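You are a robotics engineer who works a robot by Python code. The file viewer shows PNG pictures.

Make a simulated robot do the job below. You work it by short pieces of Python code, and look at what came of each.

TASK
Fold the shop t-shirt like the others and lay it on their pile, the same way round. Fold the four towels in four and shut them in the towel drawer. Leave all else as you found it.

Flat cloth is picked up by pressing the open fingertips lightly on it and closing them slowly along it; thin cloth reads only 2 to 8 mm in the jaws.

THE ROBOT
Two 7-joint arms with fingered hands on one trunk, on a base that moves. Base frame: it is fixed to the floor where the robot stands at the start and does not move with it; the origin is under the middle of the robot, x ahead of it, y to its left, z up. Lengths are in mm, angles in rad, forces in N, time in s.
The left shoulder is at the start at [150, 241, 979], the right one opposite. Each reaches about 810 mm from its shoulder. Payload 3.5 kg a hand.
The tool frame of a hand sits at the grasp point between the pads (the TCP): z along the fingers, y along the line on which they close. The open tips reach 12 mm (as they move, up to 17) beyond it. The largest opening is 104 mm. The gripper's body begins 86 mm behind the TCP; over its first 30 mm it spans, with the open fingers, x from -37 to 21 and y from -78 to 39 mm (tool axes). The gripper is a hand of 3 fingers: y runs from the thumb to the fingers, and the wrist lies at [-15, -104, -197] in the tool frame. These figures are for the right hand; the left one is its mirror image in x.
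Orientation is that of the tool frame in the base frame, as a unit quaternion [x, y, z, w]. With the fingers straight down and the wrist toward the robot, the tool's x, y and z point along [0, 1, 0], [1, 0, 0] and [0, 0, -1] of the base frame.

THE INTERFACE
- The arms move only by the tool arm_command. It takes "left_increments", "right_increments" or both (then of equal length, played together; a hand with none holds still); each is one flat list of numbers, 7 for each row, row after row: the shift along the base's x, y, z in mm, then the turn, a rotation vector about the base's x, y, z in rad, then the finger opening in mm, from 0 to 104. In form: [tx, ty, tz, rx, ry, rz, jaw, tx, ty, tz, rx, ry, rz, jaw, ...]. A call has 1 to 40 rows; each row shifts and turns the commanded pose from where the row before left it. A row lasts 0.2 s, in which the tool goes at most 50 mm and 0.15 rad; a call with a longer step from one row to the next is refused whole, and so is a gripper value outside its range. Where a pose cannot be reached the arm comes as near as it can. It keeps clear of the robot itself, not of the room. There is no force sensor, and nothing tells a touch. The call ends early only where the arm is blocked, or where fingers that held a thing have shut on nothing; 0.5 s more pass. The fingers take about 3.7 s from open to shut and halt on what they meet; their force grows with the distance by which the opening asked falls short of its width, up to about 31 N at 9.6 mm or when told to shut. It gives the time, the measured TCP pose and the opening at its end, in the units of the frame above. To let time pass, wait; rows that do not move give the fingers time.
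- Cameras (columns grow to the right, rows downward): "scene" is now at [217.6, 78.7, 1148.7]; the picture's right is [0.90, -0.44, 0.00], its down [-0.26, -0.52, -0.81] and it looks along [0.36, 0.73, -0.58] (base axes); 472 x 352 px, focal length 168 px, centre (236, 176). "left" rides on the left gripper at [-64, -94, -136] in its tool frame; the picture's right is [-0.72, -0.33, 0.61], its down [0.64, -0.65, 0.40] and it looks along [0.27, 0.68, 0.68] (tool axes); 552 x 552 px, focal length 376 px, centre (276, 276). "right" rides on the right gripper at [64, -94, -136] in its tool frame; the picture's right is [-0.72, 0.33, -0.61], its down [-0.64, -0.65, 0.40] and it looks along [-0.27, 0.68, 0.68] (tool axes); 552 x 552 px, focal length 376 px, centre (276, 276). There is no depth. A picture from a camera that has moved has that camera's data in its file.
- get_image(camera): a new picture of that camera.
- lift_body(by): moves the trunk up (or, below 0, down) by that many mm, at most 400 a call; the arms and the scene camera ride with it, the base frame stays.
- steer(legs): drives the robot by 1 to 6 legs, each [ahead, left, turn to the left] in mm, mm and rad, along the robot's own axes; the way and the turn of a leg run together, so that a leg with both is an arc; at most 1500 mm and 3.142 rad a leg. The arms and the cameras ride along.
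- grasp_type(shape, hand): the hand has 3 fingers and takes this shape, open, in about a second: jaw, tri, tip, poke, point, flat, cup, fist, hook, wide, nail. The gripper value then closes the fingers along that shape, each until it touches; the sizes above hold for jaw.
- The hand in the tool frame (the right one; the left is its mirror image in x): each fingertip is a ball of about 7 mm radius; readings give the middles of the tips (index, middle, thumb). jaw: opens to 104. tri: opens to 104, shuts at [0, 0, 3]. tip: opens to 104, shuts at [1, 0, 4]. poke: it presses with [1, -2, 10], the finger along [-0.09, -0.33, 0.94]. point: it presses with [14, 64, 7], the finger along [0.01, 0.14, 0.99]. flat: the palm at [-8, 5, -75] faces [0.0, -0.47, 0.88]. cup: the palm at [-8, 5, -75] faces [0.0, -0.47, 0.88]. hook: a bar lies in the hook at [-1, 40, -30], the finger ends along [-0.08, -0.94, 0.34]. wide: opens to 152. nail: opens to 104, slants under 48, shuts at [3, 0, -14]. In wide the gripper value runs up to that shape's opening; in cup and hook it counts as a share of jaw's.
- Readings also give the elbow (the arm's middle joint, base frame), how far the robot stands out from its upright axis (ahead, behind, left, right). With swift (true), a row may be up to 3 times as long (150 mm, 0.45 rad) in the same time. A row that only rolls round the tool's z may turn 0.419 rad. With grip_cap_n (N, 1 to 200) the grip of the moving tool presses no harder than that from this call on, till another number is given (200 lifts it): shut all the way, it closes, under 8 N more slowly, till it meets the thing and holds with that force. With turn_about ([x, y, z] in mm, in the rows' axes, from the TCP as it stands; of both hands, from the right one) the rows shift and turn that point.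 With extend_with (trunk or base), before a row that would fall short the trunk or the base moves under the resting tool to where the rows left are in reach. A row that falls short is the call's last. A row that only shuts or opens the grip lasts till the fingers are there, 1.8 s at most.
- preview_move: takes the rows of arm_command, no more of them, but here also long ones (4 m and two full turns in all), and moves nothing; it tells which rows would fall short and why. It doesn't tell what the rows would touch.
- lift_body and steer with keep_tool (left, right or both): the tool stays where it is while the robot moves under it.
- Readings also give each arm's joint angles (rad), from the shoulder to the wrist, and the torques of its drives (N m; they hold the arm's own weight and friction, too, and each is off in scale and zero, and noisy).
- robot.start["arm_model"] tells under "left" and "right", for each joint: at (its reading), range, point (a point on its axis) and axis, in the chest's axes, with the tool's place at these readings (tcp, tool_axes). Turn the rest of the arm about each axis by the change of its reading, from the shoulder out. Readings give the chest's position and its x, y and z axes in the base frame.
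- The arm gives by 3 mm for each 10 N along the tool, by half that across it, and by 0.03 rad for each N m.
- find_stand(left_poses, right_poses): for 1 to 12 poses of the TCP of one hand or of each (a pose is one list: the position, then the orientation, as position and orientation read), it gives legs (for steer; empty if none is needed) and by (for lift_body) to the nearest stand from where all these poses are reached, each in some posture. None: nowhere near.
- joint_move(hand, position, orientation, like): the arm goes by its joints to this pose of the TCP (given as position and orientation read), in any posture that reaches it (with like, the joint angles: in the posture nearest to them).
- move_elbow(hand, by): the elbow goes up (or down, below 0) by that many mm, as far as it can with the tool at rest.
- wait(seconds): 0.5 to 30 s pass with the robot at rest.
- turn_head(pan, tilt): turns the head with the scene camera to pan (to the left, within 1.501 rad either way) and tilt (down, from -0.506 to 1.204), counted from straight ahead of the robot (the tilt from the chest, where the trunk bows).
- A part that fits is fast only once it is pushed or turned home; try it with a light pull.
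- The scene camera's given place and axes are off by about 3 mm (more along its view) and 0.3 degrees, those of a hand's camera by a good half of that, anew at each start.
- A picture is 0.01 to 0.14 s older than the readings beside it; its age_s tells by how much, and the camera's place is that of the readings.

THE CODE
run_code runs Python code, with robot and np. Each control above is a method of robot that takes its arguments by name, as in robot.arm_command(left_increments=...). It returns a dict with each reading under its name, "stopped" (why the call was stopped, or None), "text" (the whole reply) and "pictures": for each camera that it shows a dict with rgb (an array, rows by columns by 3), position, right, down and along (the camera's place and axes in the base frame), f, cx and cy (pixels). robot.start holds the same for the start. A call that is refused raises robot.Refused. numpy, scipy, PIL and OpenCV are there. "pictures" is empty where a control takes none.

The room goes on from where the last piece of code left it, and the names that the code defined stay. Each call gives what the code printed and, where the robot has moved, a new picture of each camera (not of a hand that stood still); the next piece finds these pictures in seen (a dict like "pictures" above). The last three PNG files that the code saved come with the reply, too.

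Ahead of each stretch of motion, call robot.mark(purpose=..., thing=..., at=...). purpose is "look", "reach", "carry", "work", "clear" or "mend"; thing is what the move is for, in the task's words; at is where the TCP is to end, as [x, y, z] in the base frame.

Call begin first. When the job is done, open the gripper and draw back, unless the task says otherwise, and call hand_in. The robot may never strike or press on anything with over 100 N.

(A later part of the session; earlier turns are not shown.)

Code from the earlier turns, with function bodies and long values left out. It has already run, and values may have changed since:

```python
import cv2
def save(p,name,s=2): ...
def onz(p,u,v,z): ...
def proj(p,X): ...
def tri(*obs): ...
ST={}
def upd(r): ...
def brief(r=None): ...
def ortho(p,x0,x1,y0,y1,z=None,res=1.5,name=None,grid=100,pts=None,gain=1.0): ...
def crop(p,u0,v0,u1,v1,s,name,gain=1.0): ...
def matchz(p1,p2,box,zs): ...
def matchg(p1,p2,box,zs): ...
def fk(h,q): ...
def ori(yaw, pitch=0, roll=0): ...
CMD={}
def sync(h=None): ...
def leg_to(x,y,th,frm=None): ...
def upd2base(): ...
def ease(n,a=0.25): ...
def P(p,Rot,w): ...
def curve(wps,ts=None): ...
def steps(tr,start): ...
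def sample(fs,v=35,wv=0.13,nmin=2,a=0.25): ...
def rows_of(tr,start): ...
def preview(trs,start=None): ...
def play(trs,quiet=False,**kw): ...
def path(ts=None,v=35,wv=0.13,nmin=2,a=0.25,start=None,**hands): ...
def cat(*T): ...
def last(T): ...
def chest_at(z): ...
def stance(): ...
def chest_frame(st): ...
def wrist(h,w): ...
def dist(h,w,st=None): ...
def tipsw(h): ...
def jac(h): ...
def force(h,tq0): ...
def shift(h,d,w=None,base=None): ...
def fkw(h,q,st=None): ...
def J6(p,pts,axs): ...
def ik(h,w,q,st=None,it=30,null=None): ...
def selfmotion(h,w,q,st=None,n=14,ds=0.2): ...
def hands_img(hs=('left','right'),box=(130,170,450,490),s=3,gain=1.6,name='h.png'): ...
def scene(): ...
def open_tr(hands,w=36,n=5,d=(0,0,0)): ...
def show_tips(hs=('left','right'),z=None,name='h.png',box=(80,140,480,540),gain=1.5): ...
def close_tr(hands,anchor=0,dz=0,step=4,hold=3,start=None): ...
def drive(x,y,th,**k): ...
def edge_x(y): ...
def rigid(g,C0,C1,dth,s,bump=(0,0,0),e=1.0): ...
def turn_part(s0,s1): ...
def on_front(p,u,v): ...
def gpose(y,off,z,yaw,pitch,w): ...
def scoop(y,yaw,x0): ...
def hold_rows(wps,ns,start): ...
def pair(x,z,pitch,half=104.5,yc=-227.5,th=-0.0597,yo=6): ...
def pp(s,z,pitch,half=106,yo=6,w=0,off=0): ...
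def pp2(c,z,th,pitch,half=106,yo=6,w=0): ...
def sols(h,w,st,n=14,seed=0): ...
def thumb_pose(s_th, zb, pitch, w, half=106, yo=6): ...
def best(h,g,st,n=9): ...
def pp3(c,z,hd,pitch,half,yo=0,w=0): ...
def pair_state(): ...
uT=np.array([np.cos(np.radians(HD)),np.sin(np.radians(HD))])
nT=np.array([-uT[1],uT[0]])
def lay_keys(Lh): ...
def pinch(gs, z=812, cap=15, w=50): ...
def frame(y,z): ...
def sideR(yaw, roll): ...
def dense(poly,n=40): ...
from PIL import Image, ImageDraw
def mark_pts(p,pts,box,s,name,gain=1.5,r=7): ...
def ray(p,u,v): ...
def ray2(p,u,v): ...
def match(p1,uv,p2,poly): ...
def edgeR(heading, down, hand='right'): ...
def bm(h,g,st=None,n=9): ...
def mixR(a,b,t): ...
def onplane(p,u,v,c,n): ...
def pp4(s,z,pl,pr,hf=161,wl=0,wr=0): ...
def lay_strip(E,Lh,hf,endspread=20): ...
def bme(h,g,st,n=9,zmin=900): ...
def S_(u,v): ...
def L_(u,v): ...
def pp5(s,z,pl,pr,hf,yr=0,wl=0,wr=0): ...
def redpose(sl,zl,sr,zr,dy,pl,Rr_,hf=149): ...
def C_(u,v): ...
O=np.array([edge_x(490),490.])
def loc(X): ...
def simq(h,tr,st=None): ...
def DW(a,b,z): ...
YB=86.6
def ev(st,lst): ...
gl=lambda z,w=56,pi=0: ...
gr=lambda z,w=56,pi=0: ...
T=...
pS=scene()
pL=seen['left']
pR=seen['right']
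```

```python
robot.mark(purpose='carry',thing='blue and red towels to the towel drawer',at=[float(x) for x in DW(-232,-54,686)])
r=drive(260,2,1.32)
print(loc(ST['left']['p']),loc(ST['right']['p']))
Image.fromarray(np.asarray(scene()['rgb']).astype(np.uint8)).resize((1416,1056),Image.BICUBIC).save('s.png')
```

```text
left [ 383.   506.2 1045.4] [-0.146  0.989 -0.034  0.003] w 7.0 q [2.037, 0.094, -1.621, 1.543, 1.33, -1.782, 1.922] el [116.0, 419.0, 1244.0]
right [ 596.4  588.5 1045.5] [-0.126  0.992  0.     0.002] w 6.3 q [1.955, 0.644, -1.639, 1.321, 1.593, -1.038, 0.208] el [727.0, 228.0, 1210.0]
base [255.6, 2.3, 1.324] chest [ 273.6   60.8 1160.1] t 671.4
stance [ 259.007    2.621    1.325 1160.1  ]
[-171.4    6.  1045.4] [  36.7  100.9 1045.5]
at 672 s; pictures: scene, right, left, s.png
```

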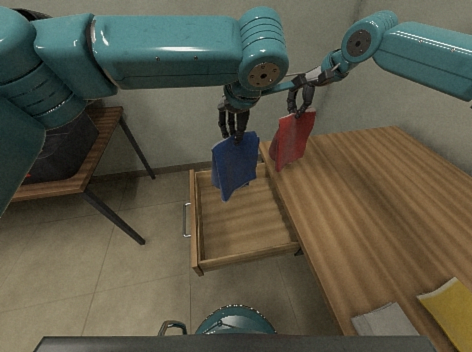

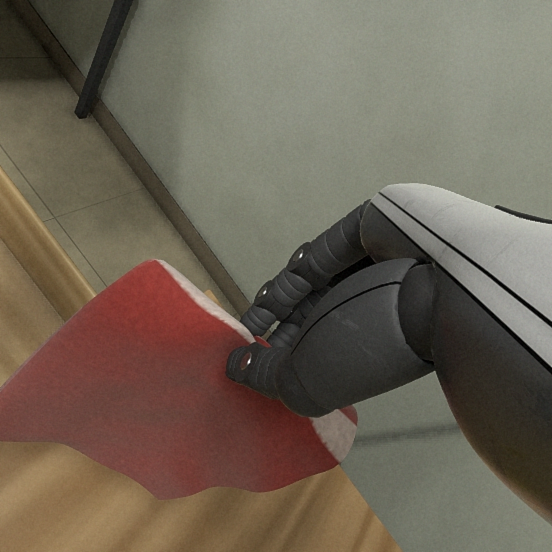

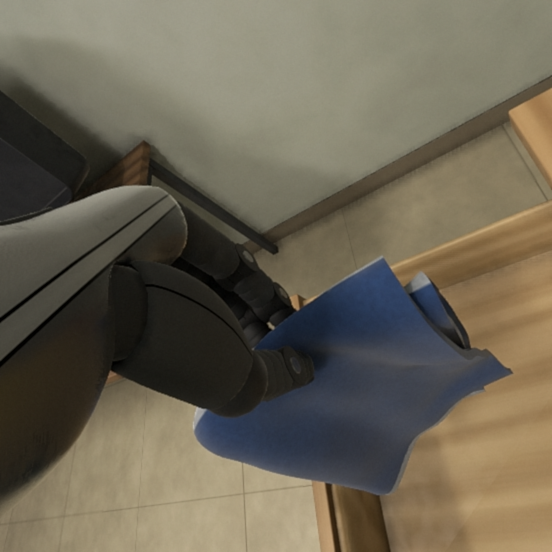

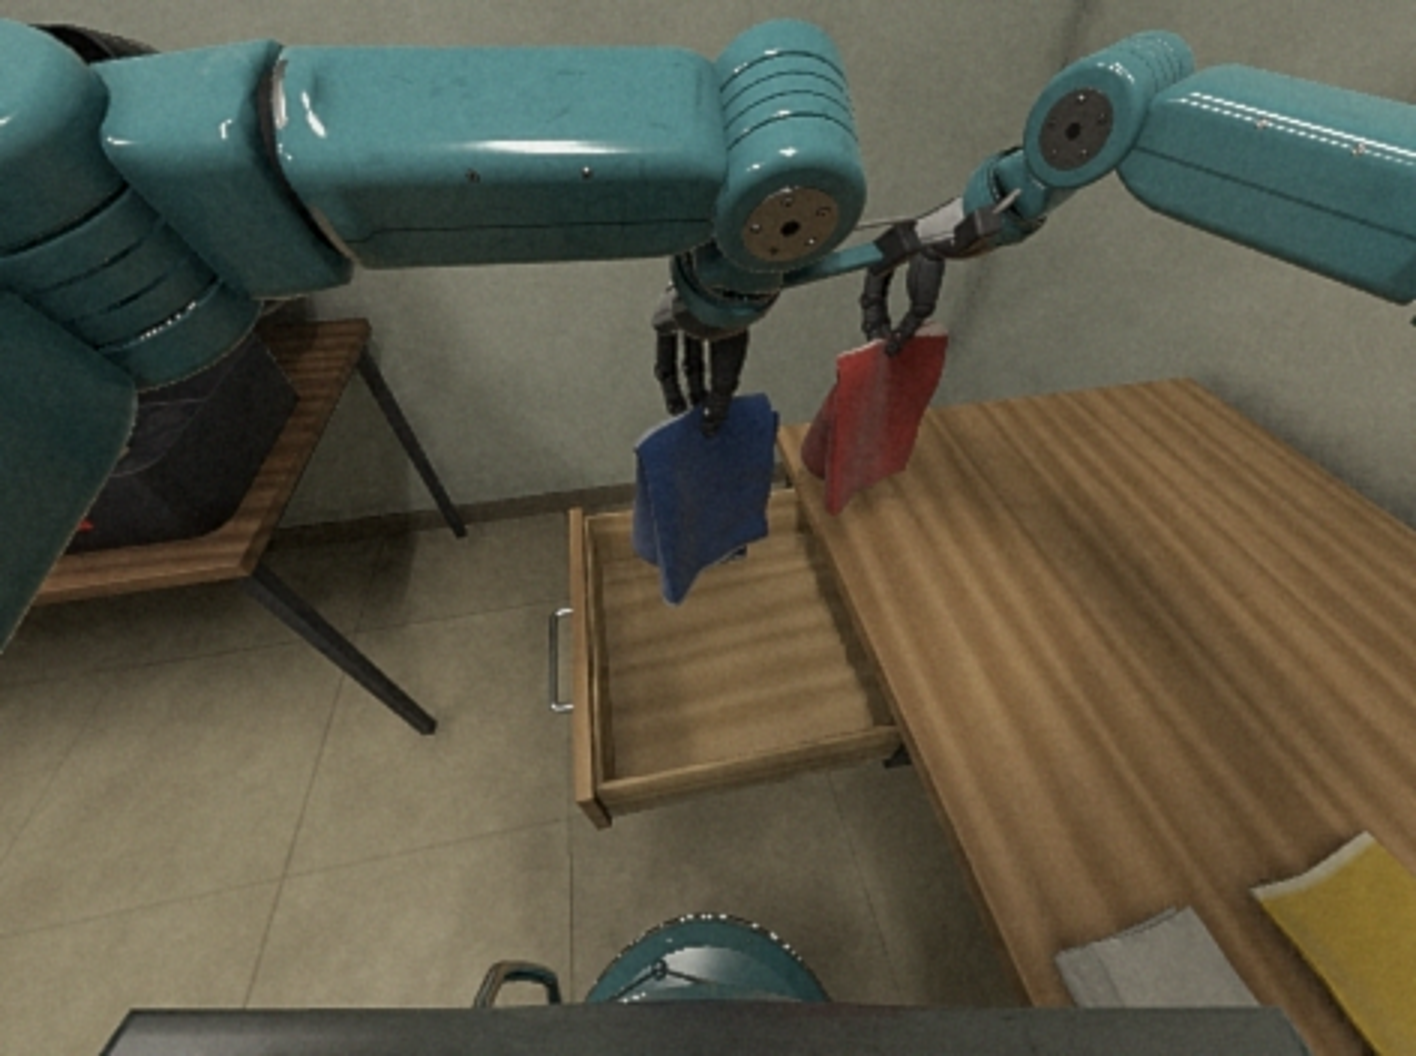

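```python
pS=scene();pL=seen['left'];pR=seen['right']
def tl(h,X): 
    return (ST[h]['R'].inv().apply(np.array(X)-ST[h]['p'])).round(0)
a1=tri((pS,677/3,603/3),(pL,385,494));a2=tri((pS,767/3,532/3),(pL,512,373));a3=tri((pS,766/3,395/3),(pL,383,257));a4=tri((pS,637/3,446/3),(pL,197,440))
for n,a in(('near fold',a1),('near open',a2),('top open',a3),('top fold',a4)): print(n,tl('left',a[0]),a[1])
b1=tri((pS,838/3,353/3),(pR,156,259));b2=tri((pS,947/3,330/3),(pR,356,425))
for n,a in(('top fold',b1),('top open',b2)): print(n,tl('right',a[0]),a[1])
print('drawer',loc(onz(pS,607/3,783/3,764)),loc(onz(pS,890/3,727/3,764)),loc(onz(pS,587/3,518/3,764)))
def lay_tr(h,a,zf=652,L=186,yaw=YB,a0=None,b0=175,start=None,pre=None):
    a0=a if a0 is None else a0
    E=b0-35
    z=lambda v:zf+v
    K=[(a0,118,z(L+122),6),(a0,135,z(L+62),9),((a0+a)/2,b0-6,z(L+18),11),(a,b0,z(L-2),12)]
    W=(pre or [])+[P(DW(aa,b,zz),ori(yaw,pi),0) for aa,b,zz,pi in K]
    T1=path(**{h:W},v=26,start=start,ts=None)
    K=[(E+8,z(L-9),12),(E-32,z(L-13),12),(E-0.45*L,z(0.81*L),13),(E-0.72*L,z(0.58*L),14),(E-0.93*L,z(0.33*L),14),(E-L-8,z(34),14)]
    T2=path(**{h:[P(DW(a,b,zz),ori(yaw,pi),0) for b,zz,pi in K]},v=22,start=last(T1),ts=[0,.12,.28,.5,.7,.88,1])
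    return T1,T2
T1,T2=lay_tr('left',-232)
preview(cat(T1,T2))
Q=simq('left',cat(T1,T2)['left']);print(Q[::4].round(2),Q[-1].round(2))
print([loc(w['p']).round(0).tolist() for w in cat(T1,T2)['left']])
```

```text
near fold [ 59. -34. 179.] [array([0.3, 0.2]), array([-1.2, -0.7])]
near open [-69. -14. 163.] [array([0.7, 0.3]), array([-4.4, -1.2])]
top open [-62.  -1.  -7.] [array([-0.5, -0.4]), array([3.8, 1.7])]
top fold [65. -7. -2.] [array([0.6, 0.8]), array([-4.1, -2.5])]
top fold [62.  1. -4.] [array([0.4, 0.5]), array([ 1.5, -4.1])]
top open [-69.  -7.  -2.] [array([-1.9, -0.5]), array([ 2.2, 12.8])]
drawer [-306.7 -184.3  764. ] [  -6.2 -185.1  764. ] [-315.   181.3  764. ]
preview(49 rows,k=2): every row is in reach
[[ 2.03  0.1  -1.63  1.55  1.32 -1.77  1.91]
 [ 1.98  0.23 -1.71  1.58  1.17 -1.6   1.76]
 [ 1.89  0.36 -1.82  1.6   0.93 -1.31  1.58]
 [ 1.81  0.34 -1.87  1.56  0.81 -1.25  1.64]
 [ 1.73  0.3  -1.91  1.44  0.73 -1.16  1.66]
 [ 1.67  0.26 -1.93  1.32  0.68 -1.09  1.66]
 [ 1.64  0.25 -1.94  1.28  0.65 -1.06  1.67]
 [ 1.64  0.25 -1.94  1.28  0.64 -1.06  1.68]
 [ 1.63  0.28 -1.95  1.4   0.59 -1.13  1.76]
 [ 1.62  0.31 -1.98  1.65  0.5  -1.31  1.92]
 [ 1.51  0.28 -2.05  1.78  0.36 -1.46  2.08]
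 [ 1.35  0.2  -2.14  1.75  0.22 -1.54  2.22]
 [ 1.28  0.16 -2.17  1.7   0.18 -1.56  2.27]] [ 1.28  0.16 -2.17  1.7   0.18 -1.56  2.27]
[[-174.0, 10.0, 1043.0], [-178.0, 18.0, 1038.0], [-185.0, 30.0, 1031.0], [-194.0, 44.0, 1022.0], [-204.0, 62.0, 1010.0], [-214.0, 80.0, 998.0], [-224.0, 98.0, 984.0], [-230.0, 112.0, 970.0], [-232.0, 119.0, 957.0], [-232.0, 123.0, 946.0], [-232.0, 126.0, 934.0], [-232.0, 128.0, 924.0], [-232.0, 130.0, 914.0], [-232.0, 133.0, 904.0], [-232.0, 137.0, 896.0], [-232.0, 144.0, 887.0], [-232.0, 151.0, 878.0], [-232.0, 158.0, 870.0], [-232.0, 164.0, 863.0], [-232.0, 168.0, 857.0], [-232.0, 170.0, 852.0], [-232.0, 172.0, 848.0], [-232.0, 173.0, 844.0], [-232.0, 174.0, 841.0], [-232.0, 174.0, 839.0], [-232.0, 175.0, 838.0], [-232.0, 175.0, 837.0], [-232.0, 175.0, 836.0], [-232.0, 175.0, 836.0], [-232.0, 172.0, 835.0], [-232.0, 167.0, 834.0], [-232.0, 159.0, 831.0], [-232.0, 148.0, 829.0], [-232.0, 132.0, 827.0], [-232.0, 116.0, 826.0], [-232.0, 101.0, 824.0], [-232.0, 86.0, 818.0], [-232.0, 71.0, 811.0], [-232.0, 56.0, 803.0], [-232.0, 40.0, 792.0], [-232.0, 24.0, 777.0], [-232.0, 8.0, 762.0], [-232.0, -6.0, 746.0], [-232.0, -20.0, 730.0], [-232.0, -33.0, 714.0], [-232.0, -42.0, 702.0], [-232.0, -48.0, 694.0], [-232.0, -52.0, 688.0], [-232.0, -54.0, 686.0]]
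at 675 s; pictures: scene
```

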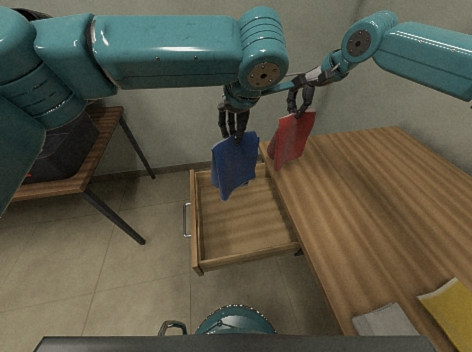

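```python
def lay_tr(h,a,zf=652,L=186,yaw=YB,a0=None,b0=175,start=None,pre=None,zend=34):
    start=start or CMD
    a0=a if a0 is None else a0
    E=b0-35
    z=lambda v:zf+v
    K=[(a0,118,652+L+122,6),(a0,135,652+L+62,9),((a0+a)/2,b0-8,z(L+18),11),(a,b0,z(L-2),12)]
    W=(pre or [])+[P(DW(aa,b,zz),ori(yaw,pi),0) for aa,b,zz,pi in K]
    pts=[start[h]]+W
    d=np.array([max(np.linalg.norm(pts[i+1]['p']-pts[i]['p']),260*(pts[i+1]['R']*pts[i]['R'].inv()).magnitude()) for i in range(len(W))]);d[-3:]*=1.3
    T1=path(**{h:W},v=30,start=start,ts=np.r_[0,np.cumsum(d)/d.sum()])
    K=[(E+8,z(L-9),12),(E-32,z(L-13),12),(E-0.45*L,z(0.81*L),13),(E-0.72*L,z(0.58*L),14),(E-0.93*L,z(max(0.33*L,zend+18)),14),(E-L-8,z(zend),14)]
    T2=path(**{h:[P(DW(a,b,zz),ori(yaw,pi),0) for b,zz,pi in K]},v=22,start=last(T1),ts=[0,.12,.28,.5,.7,.88,1])
    return T1,T2
T1,T2=lay_tr('left',-232,yaw=84.5)
print(len(T1['left']),len(T2['left']))
robot.mark(purpose='carry',thing='blue towel into the towel drawer',at=[float(x) for x in DW(-232,-54,686)])
r=play(cat(T1,T2),grip_cap_n=20)
Image.fromarray(np.asarray(scene()['rgb']).astype(np.uint8)).resize((1416,1056),Image.BICUBIC).save('s.png')
```

```text
16 20
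left p [319.4 449.8 686.1] err [ 0.4 -0.1  0.1] rot 0.003 w 7.2 tips [[-4.1, 11.6, 4.5], [12.2, 12.8, 5.0], [0.1, -8.3, 2.3]] 
   q [1.223, 0.215, -2.108, 1.71, 0.094, -1.541, 2.18] tq [9.9, -1.93, 3.38, 1.58, -0.68, -0.4, 0.23] el [68.0, 394.0, 997.0]
at 682 s; pictures: scene, left, s.png
```

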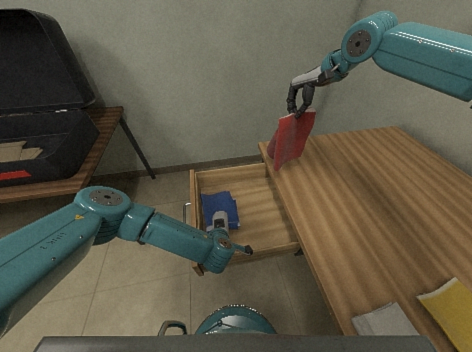

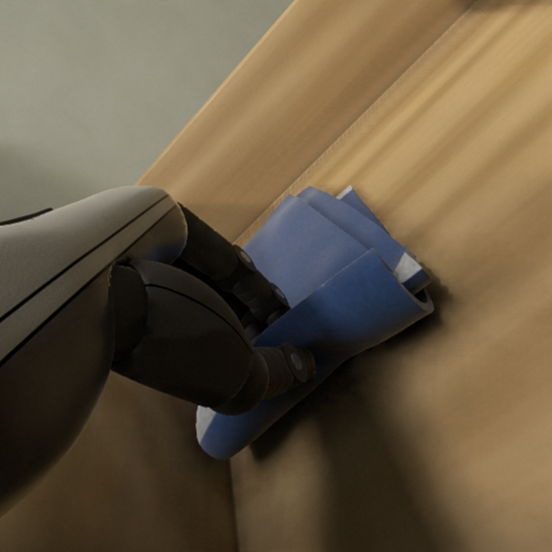

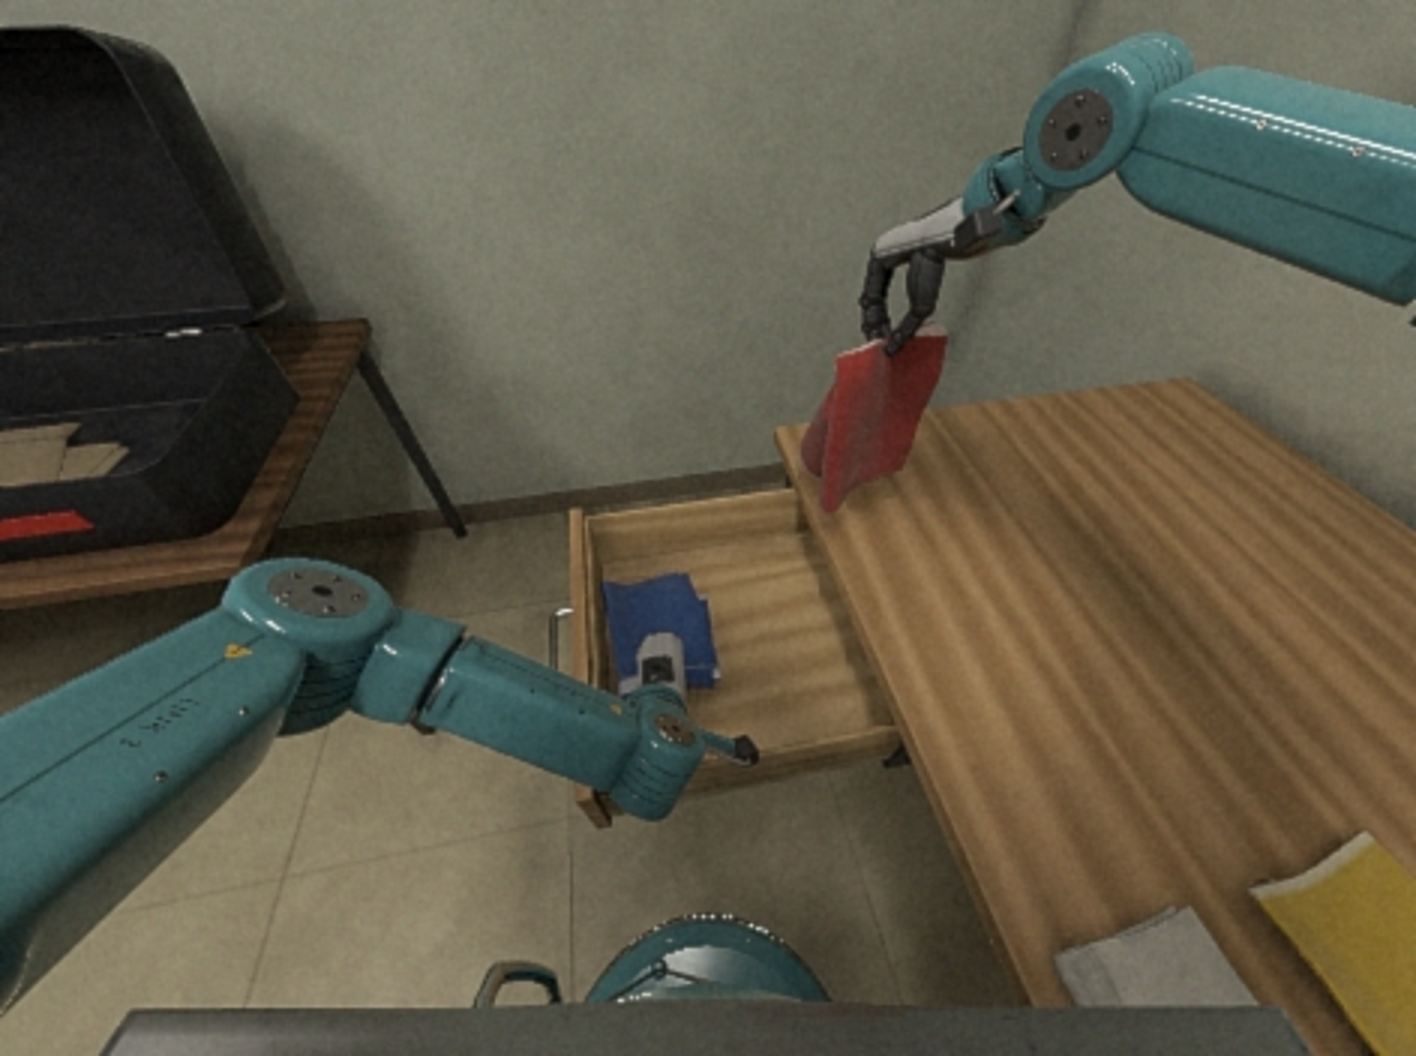

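```python
pL=seen['left']
print('top end',loc(onz(pL,290,194,670)),loc(onz(pL,310,186,666)),'lower end',loc(onz(pL,350,185,660)))
def rel_tr(h,a,start=None,out=None):
    start=start or CMD
    c=start[h];l=loc(c['p']);yaw=np.degrees(np.arctan2(*c['R'].apply([0,1,0])[[1,0]]))
    T1=path(**{h:[P(DW(l[0],l[1]-9,l[2]),ori(yaw,12),30)]},nmin=5,start=start)
    T2=path(**{h:[P(DW(l[0],l[1]-20,l[2]+14),ori(yaw,6),34),P(DW(l[0],l[1]-18,l[2]+70),ori(yaw,2),42)]+out},v=34,start=last(T1),ts=[0,0.16,0.36]+list(np.linspace(0.36,1,len(out)+1)[1:]))
    return T1,T2
T1,T2=rel_tr('left',-232,out=[P(DW(-290,-60,880),ori(70,0),50),P(DW(-370,-50,960),ori(40,0),56)])
TL=cat(T1,T2);print(len(T1['left']),len(T2['left']))
assert preview(TL)
robot.mark(purpose='clear',thing='blue towel',at=[float(x) for x in DW(-370,-50,960)])
r=play(TL)
crop(scene(),170,140,320,290,7,'a.png',gain=1.6)
```

```text
top end [-192.2  117.4  670. ] [-175.6  109.4  666. ] lower end [-153.8   74.   660. ]
5 18
preview(23 rows,k=1): every row is in reach
left p [182.2 462.  960.5] err [ 0.8 -0.   0.5] rot 0.006 w 54.8 tips [[-6.8, 34.1, 3.9], [11.4, 34.6, 3.6], [1.7, -35.7, 3.3]] 
   q [1.946, 1.171, -1.801, 2.375, 1.187, -0.96, 0.716] tq [8.43, -1.45, 4.87, -0.64, -0.31, 0.33, 0.19] el [-179.0, 340.0, 1180.0]
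at 687 s; pictures: scene, left, a.png
```

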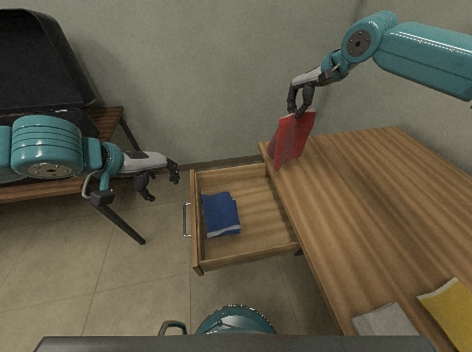

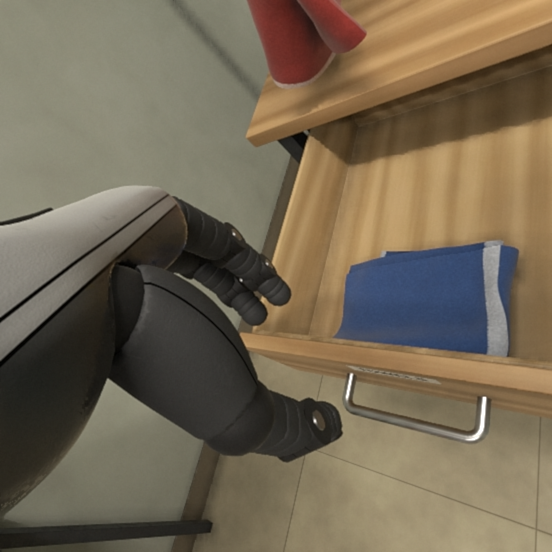

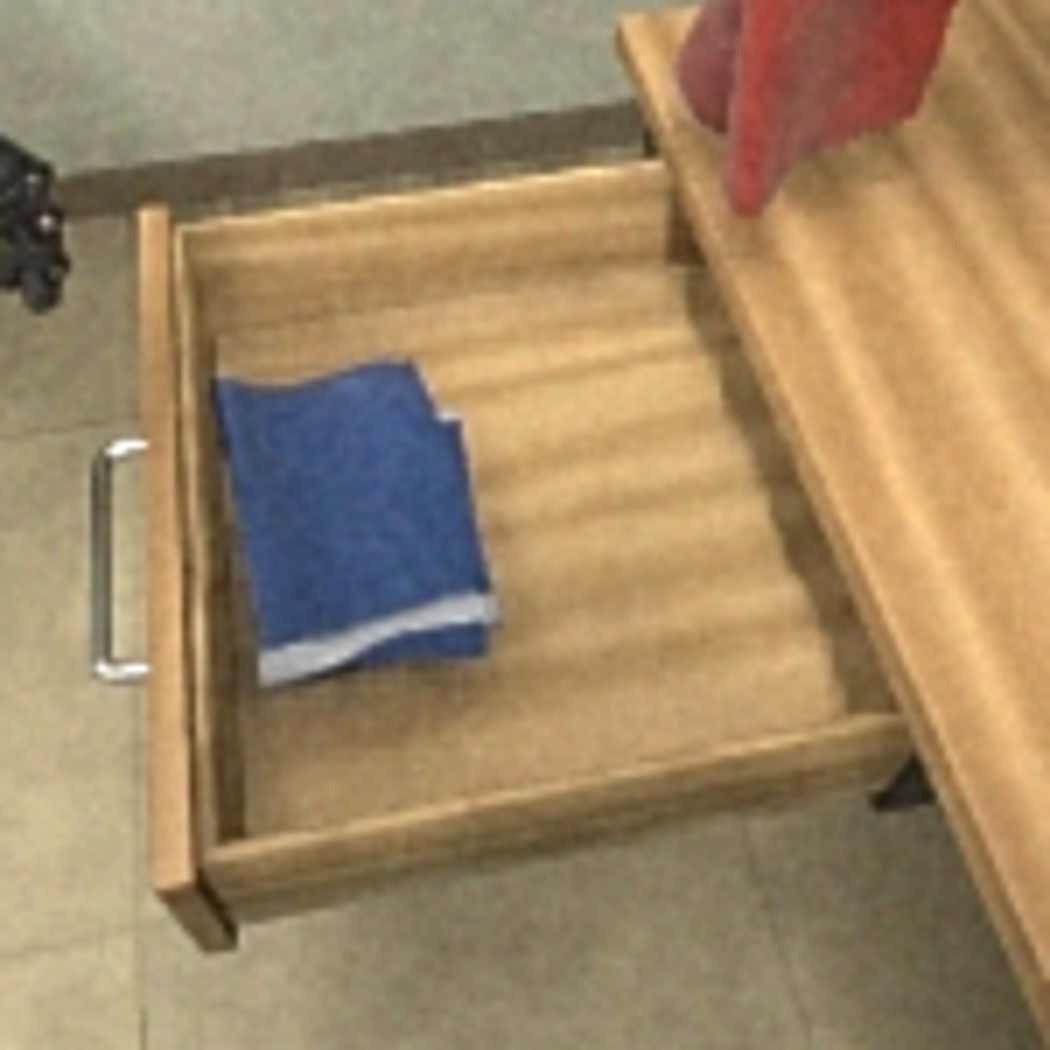

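```python
pS=scene();pL=seen['left']
crop(pL,320,220,540,380,5,'a.png',gain=1.5)
crop(pL,230,0,390,110,6,'b.png',gain=1.3)
S7=lambda u,v:(170+u/7,140+v/7)
for n,a,b in(('far open top',S7(413,362),(350,265)),('far open lower',S7(461,420),(383,251)),('stripe open',S7(495,605),(493,241)),('near low open',S7(484,655),(518,250))):
    X,e=tri((pS,*a),(pL,*b));print(n,loc(X),e)
X,e=tri((pS,*S7(745,215)),(pL,366,36));print('red near fold',tl('right',X),e)
X,e=tri((pS,*S7(700,122)),(pL,280,86));print('red far fold',tl('right',X),e)
```

```text
far open top [-179.2  124.5  665.6] [array([-0. , -0.2]), array([0.5, 0.1])]
far open lower [-154.4   81.   655.2] [array([ 0. , -0.4]), array([1.2, 0.4])]
stripe open [-161.6  -60.6  676.9] [array([-0.,  0.]), array([-0.2, -0.1])]
near low open [-172.7  -85.1  672. ] [array([ 0. , -0.2]), array([0.5, 0.2])]
red near fold [ 77. -53. 167.] [array([0.1, 0.5]), array([-1.6, -0.4])]
red far fold [ 25.  60. 195.] [array([-1.4, -3.7]), array([12.3,  0.4])]
at 687 s; pictures: a.png, b.png
```

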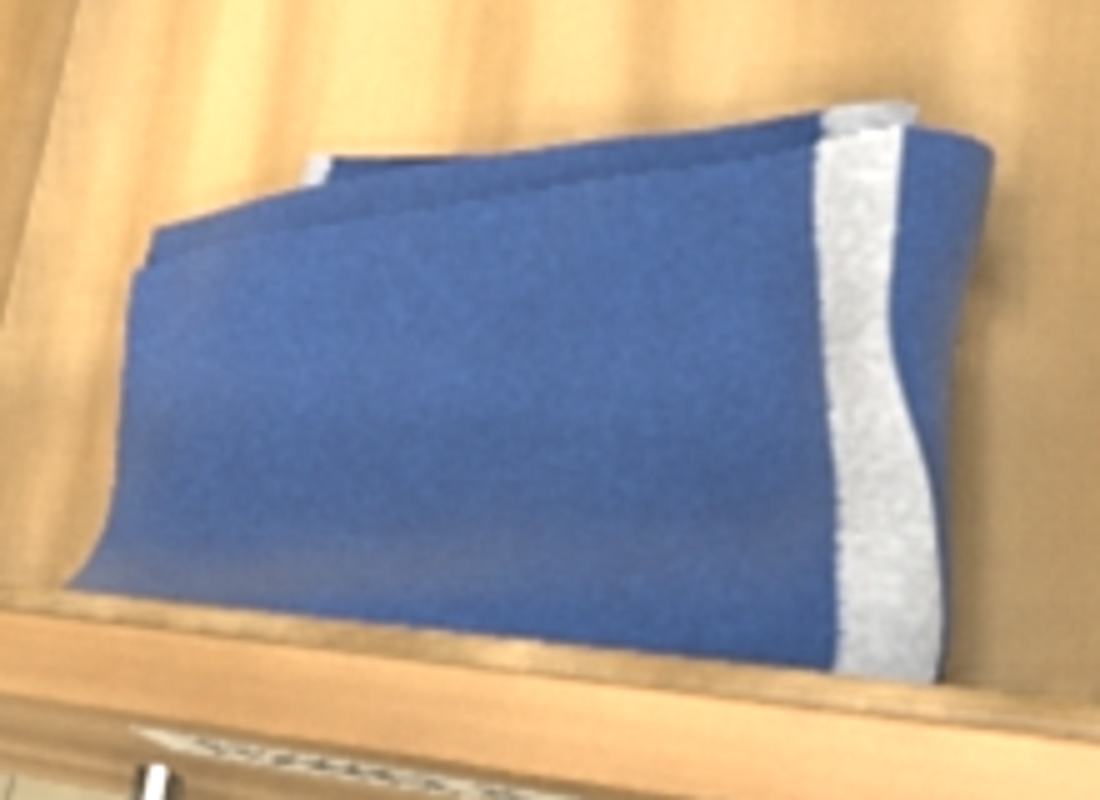

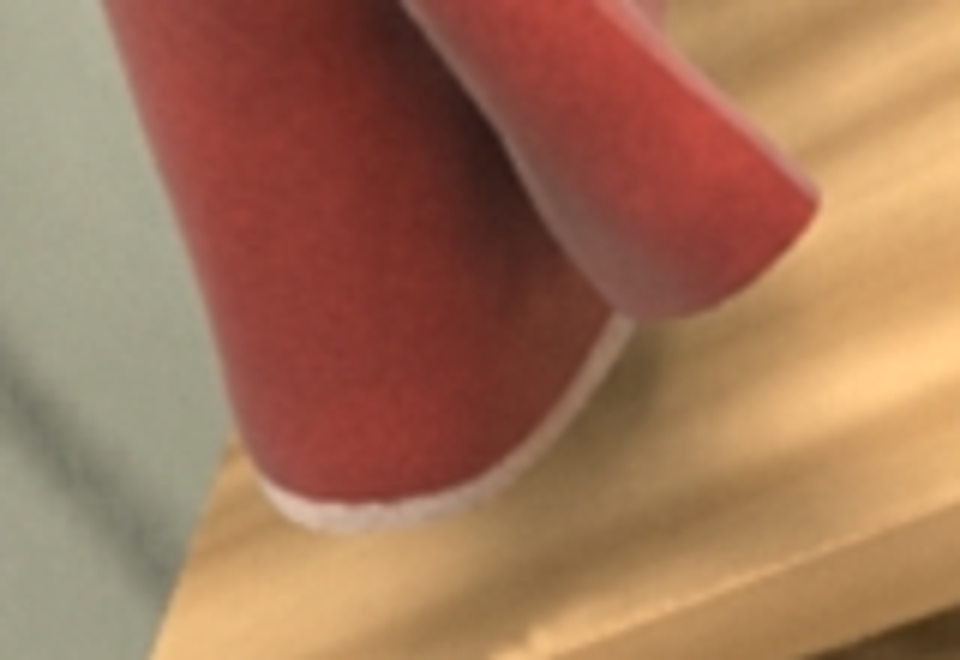

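```python
def lay_tr(h,a,zf=652,L=186,Lt=168,yaw=YB,a0=None,b0=175,bend=-62,start=None,pre=None,zend=30,pend=14):
    start=start or CMD
    a0=a if a0 is None else a0
    z=lambda v:zf+v
    K=[(a0,b0-62,652+L+128,6),(a0,b0-42,652+L+62,9),((a0+a)/2,b0-8,z(Lt+30),11),(a,b0,z(Lt+2),12)]
    W=(pre or [])+[P(DW(aa,b,zz),ori(yaw,pi),0) for aa,b,zz,pi in K]
    pts=[start[h]]+W
    d=np.array([max(np.linalg.norm(pts[i+1]['p']-pts[i]['p']),260*(pts[i+1]['R']*pts[i]['R'].inv()).magnitude()) for i in range(len(W))]);d[-3:]*=1.3
    T1=path(**{h:W},v=30,start=start,ts=np.r_[0,np.cumsum(d)/d.sum()])
    D=b0-bend
    K=[(b0-0.11*D,z(Lt-7),12),(b0-0.28*D,z(Lt-14),12),(b0-0.50*D,z(0.80*Lt),13),(b0-0.71*D,z(0.58*Lt),14),(b0-0.88*D,z(max(0.33*Lt,zend+16)),(14+pend)/2),(bend,z(zend),pend)]
    T2=path(**{h:[P(DW(a,b,zz),ori(yaw,pi),0) for b,zz,pi in K]},v=22,start=last(T1),ts=[0,.12,.28,.5,.7,.87,1])
    return T1,T2
T1,T2=lay_tr('right',-78,a0=-92,yaw=89.5,pre=[P(DW(-55,105,1032),ori(96,3),0)])
TT=cat(T1,T2)
preview(TT)
Q=simq('right',TT['right'])
for q,w in list(zip(Q,TT['right']))[::3]+[(Q[-1],TT['right'][-1])]:
    p,M,pts,axs=fkw('right',q);print(loc(w['p']).round(0),q.round(2),'wr',loc(pts[5]).round(0),'el',loc(pts[3]).round(0))
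ev([260,2,0.2,1158],[('white','left',-91),('yellow','right',90.5)])
ev([260,2,0.4,1158],[('white','left',-91),('yellow','right',90.5)])
ev([260,2,0.0,1158],[('white','left',-91),('yellow','right',90.5)])
```

```text
preview(39 rows,k=1): every row is in reach
[  30.  101. 1046.] [ 1.96  0.63 -1.64  1.33  1.58 -1.03  0.24] wr [  75.    5. 1242.] el [ 186. -250. 1211.]
[ -25.  103. 1040.] [ 1.98  0.55 -1.69  1.43  1.44 -1.01  0.55] wr [  13.   -2. 1234.] el [ 167. -235. 1218.]
[ -82.  109. 1000.] [ 1.94  0.43 -1.77  1.5   1.18 -0.98  0.96] wr [ -55.   -9. 1188.] el [ 136. -213. 1209.]
[-92. 122. 931.] [ 1.82  0.37 -1.84  1.47  0.95 -0.9   1.17] wr [ -71.   -7. 1113.] el [ 122. -200. 1173.]
[-90. 148. 877.] [ 1.7   0.3  -1.87  1.3   0.82 -0.78  1.2 ] wr [ -68.   13. 1054.] el [ 104. -192. 1137.]
[-81. 172. 834.] [ 1.6   0.23 -1.88  1.09  0.77 -0.64  1.18] wr [ -59.   31. 1006.] el [  83. -188. 1106.]
[-78. 173. 821.] [ 1.57  0.23 -1.89  1.06  0.73 -0.61  1.2 ] wr [-56.  31. 992.] el [  82. -189. 1097.]
[-78. 151. 814.] [ 1.55  0.29 -1.88  1.2   0.62 -0.67  1.3 ] wr [-56.   9. 985.] el [ 100. -197. 1094.]
[-78. 106. 806.] [ 1.53  0.4  -1.87  1.45  0.47 -0.79  1.44] wr [-56. -36. 976.] el [ 130. -213. 1089.]
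[-78.  64. 790.] [ 1.47  0.49 -1.88  1.63  0.31 -0.89  1.55] wr [-56. -81. 959.] el [ 151. -230. 1076.]
[-78.  19. 760.] [ 1.37  0.55 -1.9   1.76  0.12 -0.97  1.65] wr [ -56. -129.  926.] el [ 164. -249. 1052.]
[-78. -25. 716.] [ 1.25  0.57 -1.93  1.79 -0.06 -1.02  1.75] wr [ -56. -173.  882.] el [ 168. -269. 1022.]
[-78. -55. 688.] [ 1.16  0.58 -1.95  1.8  -0.18 -1.04  1.81] wr [ -56. -203.  854.] el [ 168. -284. 1002.]
[-78. -62. 682.] [ 1.14  0.58 -1.96  1.8  -0.2  -1.05  1.82] wr [ -56. -210.  848.] el [ 168. -287.  998.]
[260, 2, 0.2, 1158]
   white left -91 [(409, (0.62, [562.0, 348.0, 1057.0], [1.4, 0.2, -1.7, 1.8, 1.4, -0.8, -0.3])), (395, (0.63, [553.0, 347.0, 1274.0], [2.2, 0.2, -1.7, 1.8, 2.1, -0.8, -0.3]))]
   yellow right 90.5 [(450, (0.94, [611.0, -390.0, 1047.0], [1.2, 0.9, -1.2, 1.6, 1.7, -1.0, -0.9])), (437, (0.68, [621.0, -400.0, 1212.0], [2.0, 0.9, -1.7, 1.6, 2.2, -1.2, -0.7]))]
[260, 2, 0.4, 1158]
   white left -91 [(453, (0.37, [516.0, 331.0, 1055.0], [1.4, -0.0, -1.7, 1.6, 1.5, -0.9, -0.5])), (440, (0.38, [508.0, 328.0, 1277.0], [2.2, -0.0, -1.7, 1.6, 2.3, -0.8, -0.5]))]
   yellow right 90.5 [(411, (0.74, [615.0, -396.0, 1038.0], [0.7, 1.1, -0.7, 1.8, 1.6, -1.1, -0.8])), (397, (0.67, [634.0, -407.0, 1191.0], [2.1, 1.3, -1.7, 1.8, 2.1, -1.2, -0.7]))]
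[260, 2, 0.0, 1158]
   white left -91 [(364, (0.52, [605.0, 355.0, 1060.0], [1.4, 0.5, -1.7, 2.0, 1.2, -0.8, -0.0])), (348, (0.45, [597.0, 358.0, 1267.0], [2.2, 0.5, -1.7, 2.1, 2.0, -0.8, -0.1]))]
   yellow right 90.5 [(495, (0.85, [587.0, -363.0, 1030.0], [1.2, 0.5, -1.2, 1.3, 1.6, -1.2, -1.0])), (483, (0.6, [600.0, -379.0, 1223.0], [2.0, 0.6, -1.7, 1.4, 2.3, -1.2, -0.9]))]
at 687 s; pictures: scene
```

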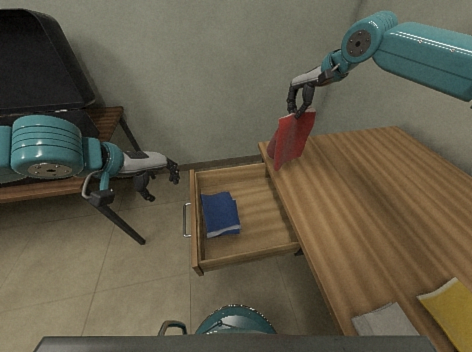

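```python
robot.mark(purpose='carry',thing='red towel into the towel drawer',at=[float(x) for x in DW(-78,-62,682)])
r=play(TT,grip_cap_n=20)
pL=robot.get_image(camera='left')['pictures']['left']
crop(pL,280,80,552,380,4,'a.png',gain=1.4)
```

```text
right p [473.3 432.5 682.1] err [ 1.1 -0.2  0.1] rot 0.004 w 5.6 tips [[6.4, 12.2, 4.7], [-11.2, 10.5, 4.3], [0.9, -8.6, 2.4]] 
   q [1.124, 0.595, -1.937, 1.798, -0.209, -1.04, 1.805] tq [8.24, 1.99, 3.12, 3.47, -0.59, -0.12, 0.12] el [706.0, 189.0, 996.0]
at 696 s; pictures: scene, right, a.png
```

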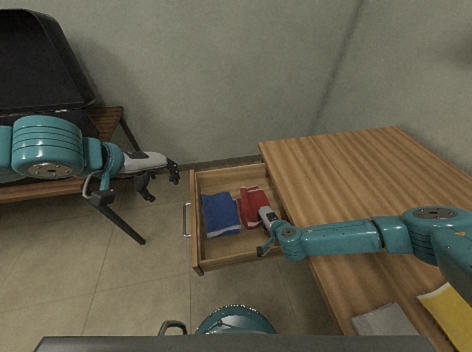

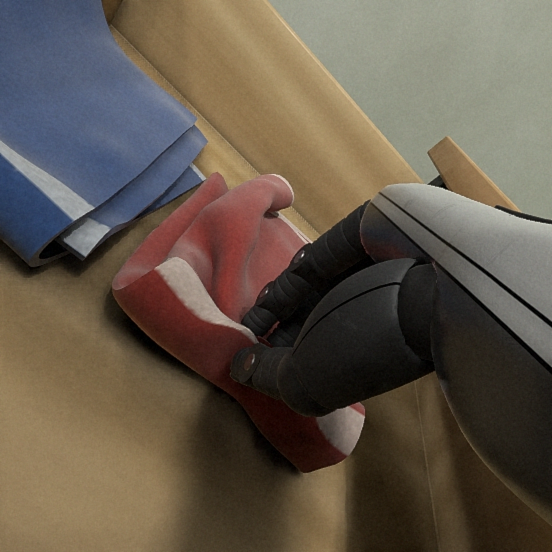

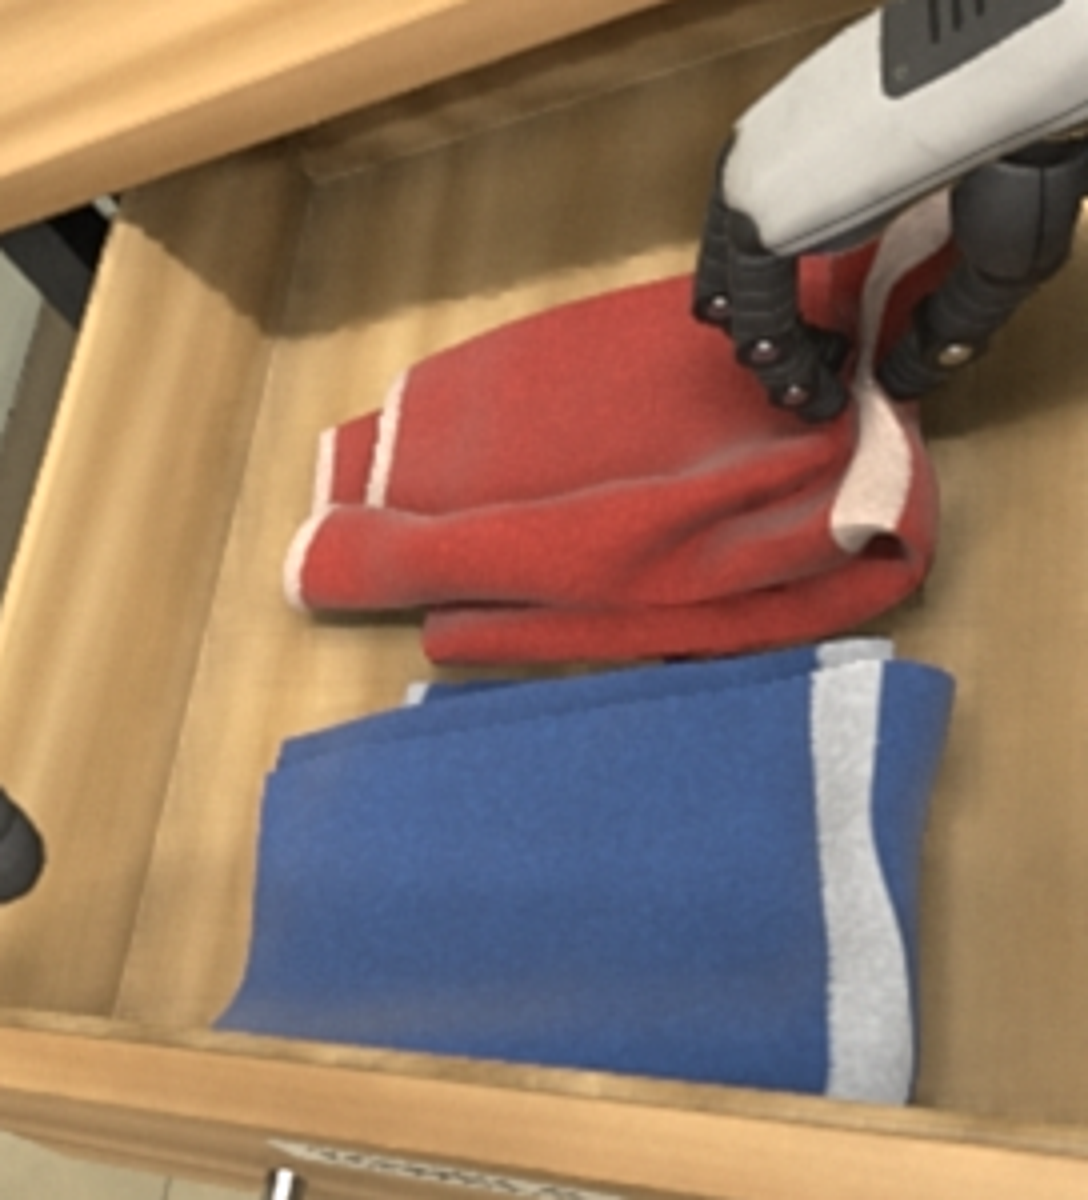

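```python
pS=scene();pR=seen['right']
crop(pR,100,150,380,480,4,'b.png',gain=1.7)
crop(pS,225,175,295,245,14,'c.png',gain=1.7)
L4=lambda u,v:(280+u/4,80+v/4)
for n,a,b in(('roll far top',L4(300,555),(290,181)),('roll far inner',L4(328,508),(272,214)),('lower fold corner',L4(428,655),(218,172)),('stripe fold end',L4(850,550),(153,268))):
    X,e=tri((pL,*a),(pR,*b));print(n,loc(X),e)
```

```text
roll far top [-109.8  122.8  684.4] [array([-0.5, -2. ]), array([-3.6, -0.4])]
roll far inner [-90.4 122.3 661.2] [array([2.5, 6.4]), array([11.8,  0.1])]
lower fold corner [-152.6   69.7  670.6] [array([0.2, 0.4]), array([0.8, 0. ])]
stripe fold end [-135.8  -60.7  679. ] [array([1.6, 2. ]), array([ 6.9, -0.7])]
at 696 s; pictures: b.png, c.png
```

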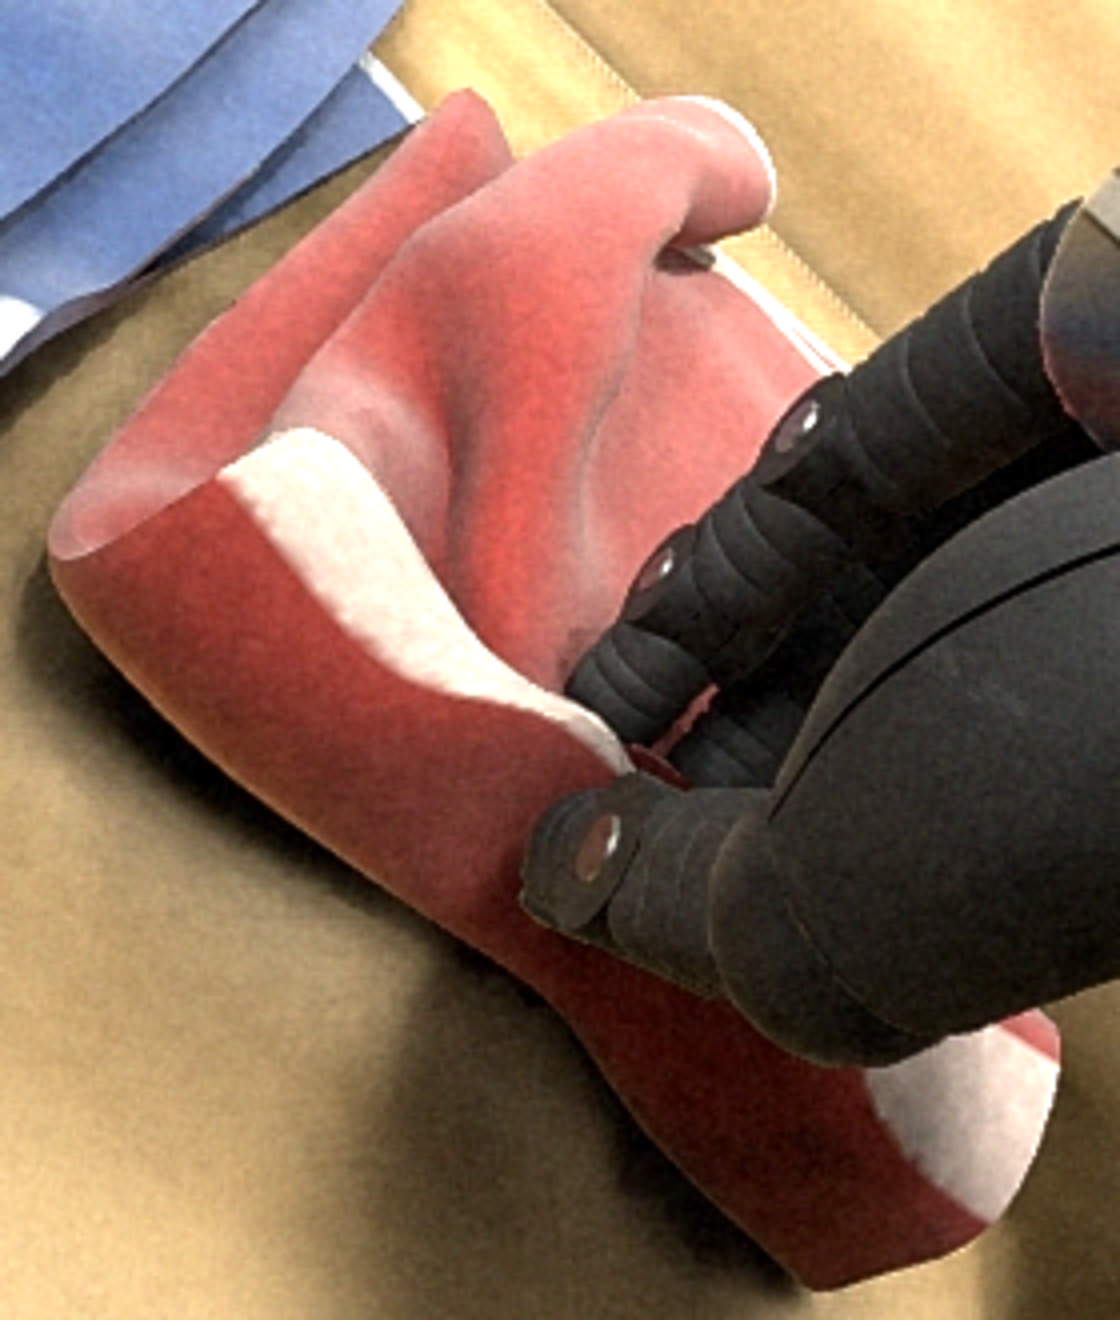

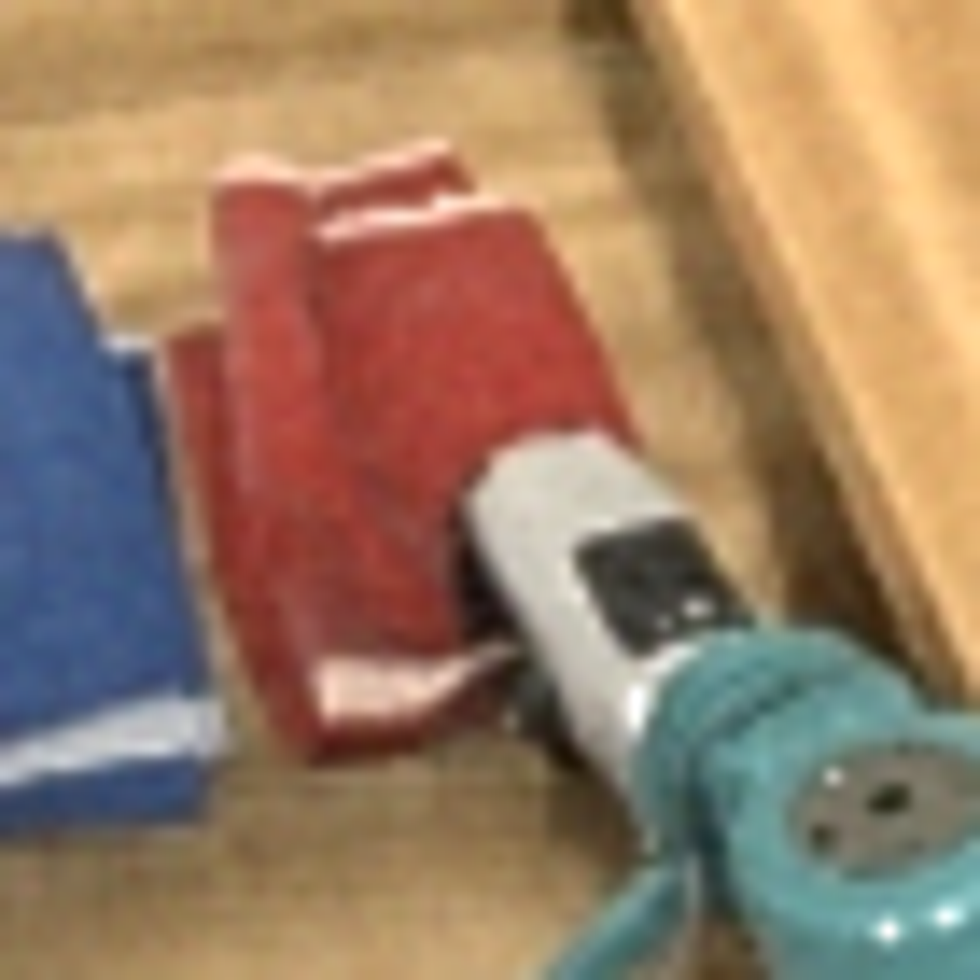

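```python
def dortho(p,z,name,a0=-320,a1=40,b0=-190,b1=190,res=0.4,gain=1.4,pts=()):
    # picture: b up, a to the right
    A,B=np.meshgrid(np.arange(a0,a1,res),np.arange(b1,b0,-res))
    X=O[0]+uT[0]*A+nT[0]*B;Y=O[1]+uT[1]*A+nT[1]*B
    D=np.stack([X,Y,np.full_like(X,z)],-1)-np.array(p['position'])
    zz=D@np.array(p['along']);zz=np.where(zz<1,np.nan,zz)
    U=p['cx']+p['f']*(D@np.array(p['right']))/zz-0.5;V=p['cy']+p['f']*(D@np.array(p['down']))/zz-0.5
    im=cv2.remap(np.asarray(p['rgb']).astype(np.uint8),np.nan_to_num(U,nan=-9).astype(np.float32),np.nan_to_num(V,nan=-9).astype(np.float32),cv2.INTER_CUBIC)
    I=Image.fromarray(np.clip(im*float(gain),0,255).astype(np.uint8));d=ImageDraw.Draw(I,'RGBA')
    for a in np.arange(np.ceil(a0/20)*20,a1,20):
        u=(a-a0)/res;d.line([(u,0),(u,I.height)],fill=(255,255,255,50));d.text((u+2,2),str(int(a)),fill=(255,255,0,255))
    for b in np.arange(np.ceil(b0/20)*20,b1,20):
        v=(b1-b)/res;d.line([(0,v),(I.width,v)],fill=(255,255,255,50));d.text((2,v-11),str(int(b)),fill=(255,255,0,255))
    for a,b in pts:
        u=(a-a0)/res;v=(b1-b)/res;d.ellipse([u-7/res,v-7/res,u+7/res,v+7/res],outline=(0,255,0,255))
    I.save(name)
dortho(pL,668,'a.png',-220,20,-130,160,pts=[(-144,52)])
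dortho(pR,668,'b.png',-220,20,-130,160,pts=[(-144,52)])
dortho(pS,668,'c.png',-220,20,-130,160,pts=[(-144,52)])
```

```text
at 696 s; pictures: a.png, b.png, c.png
```

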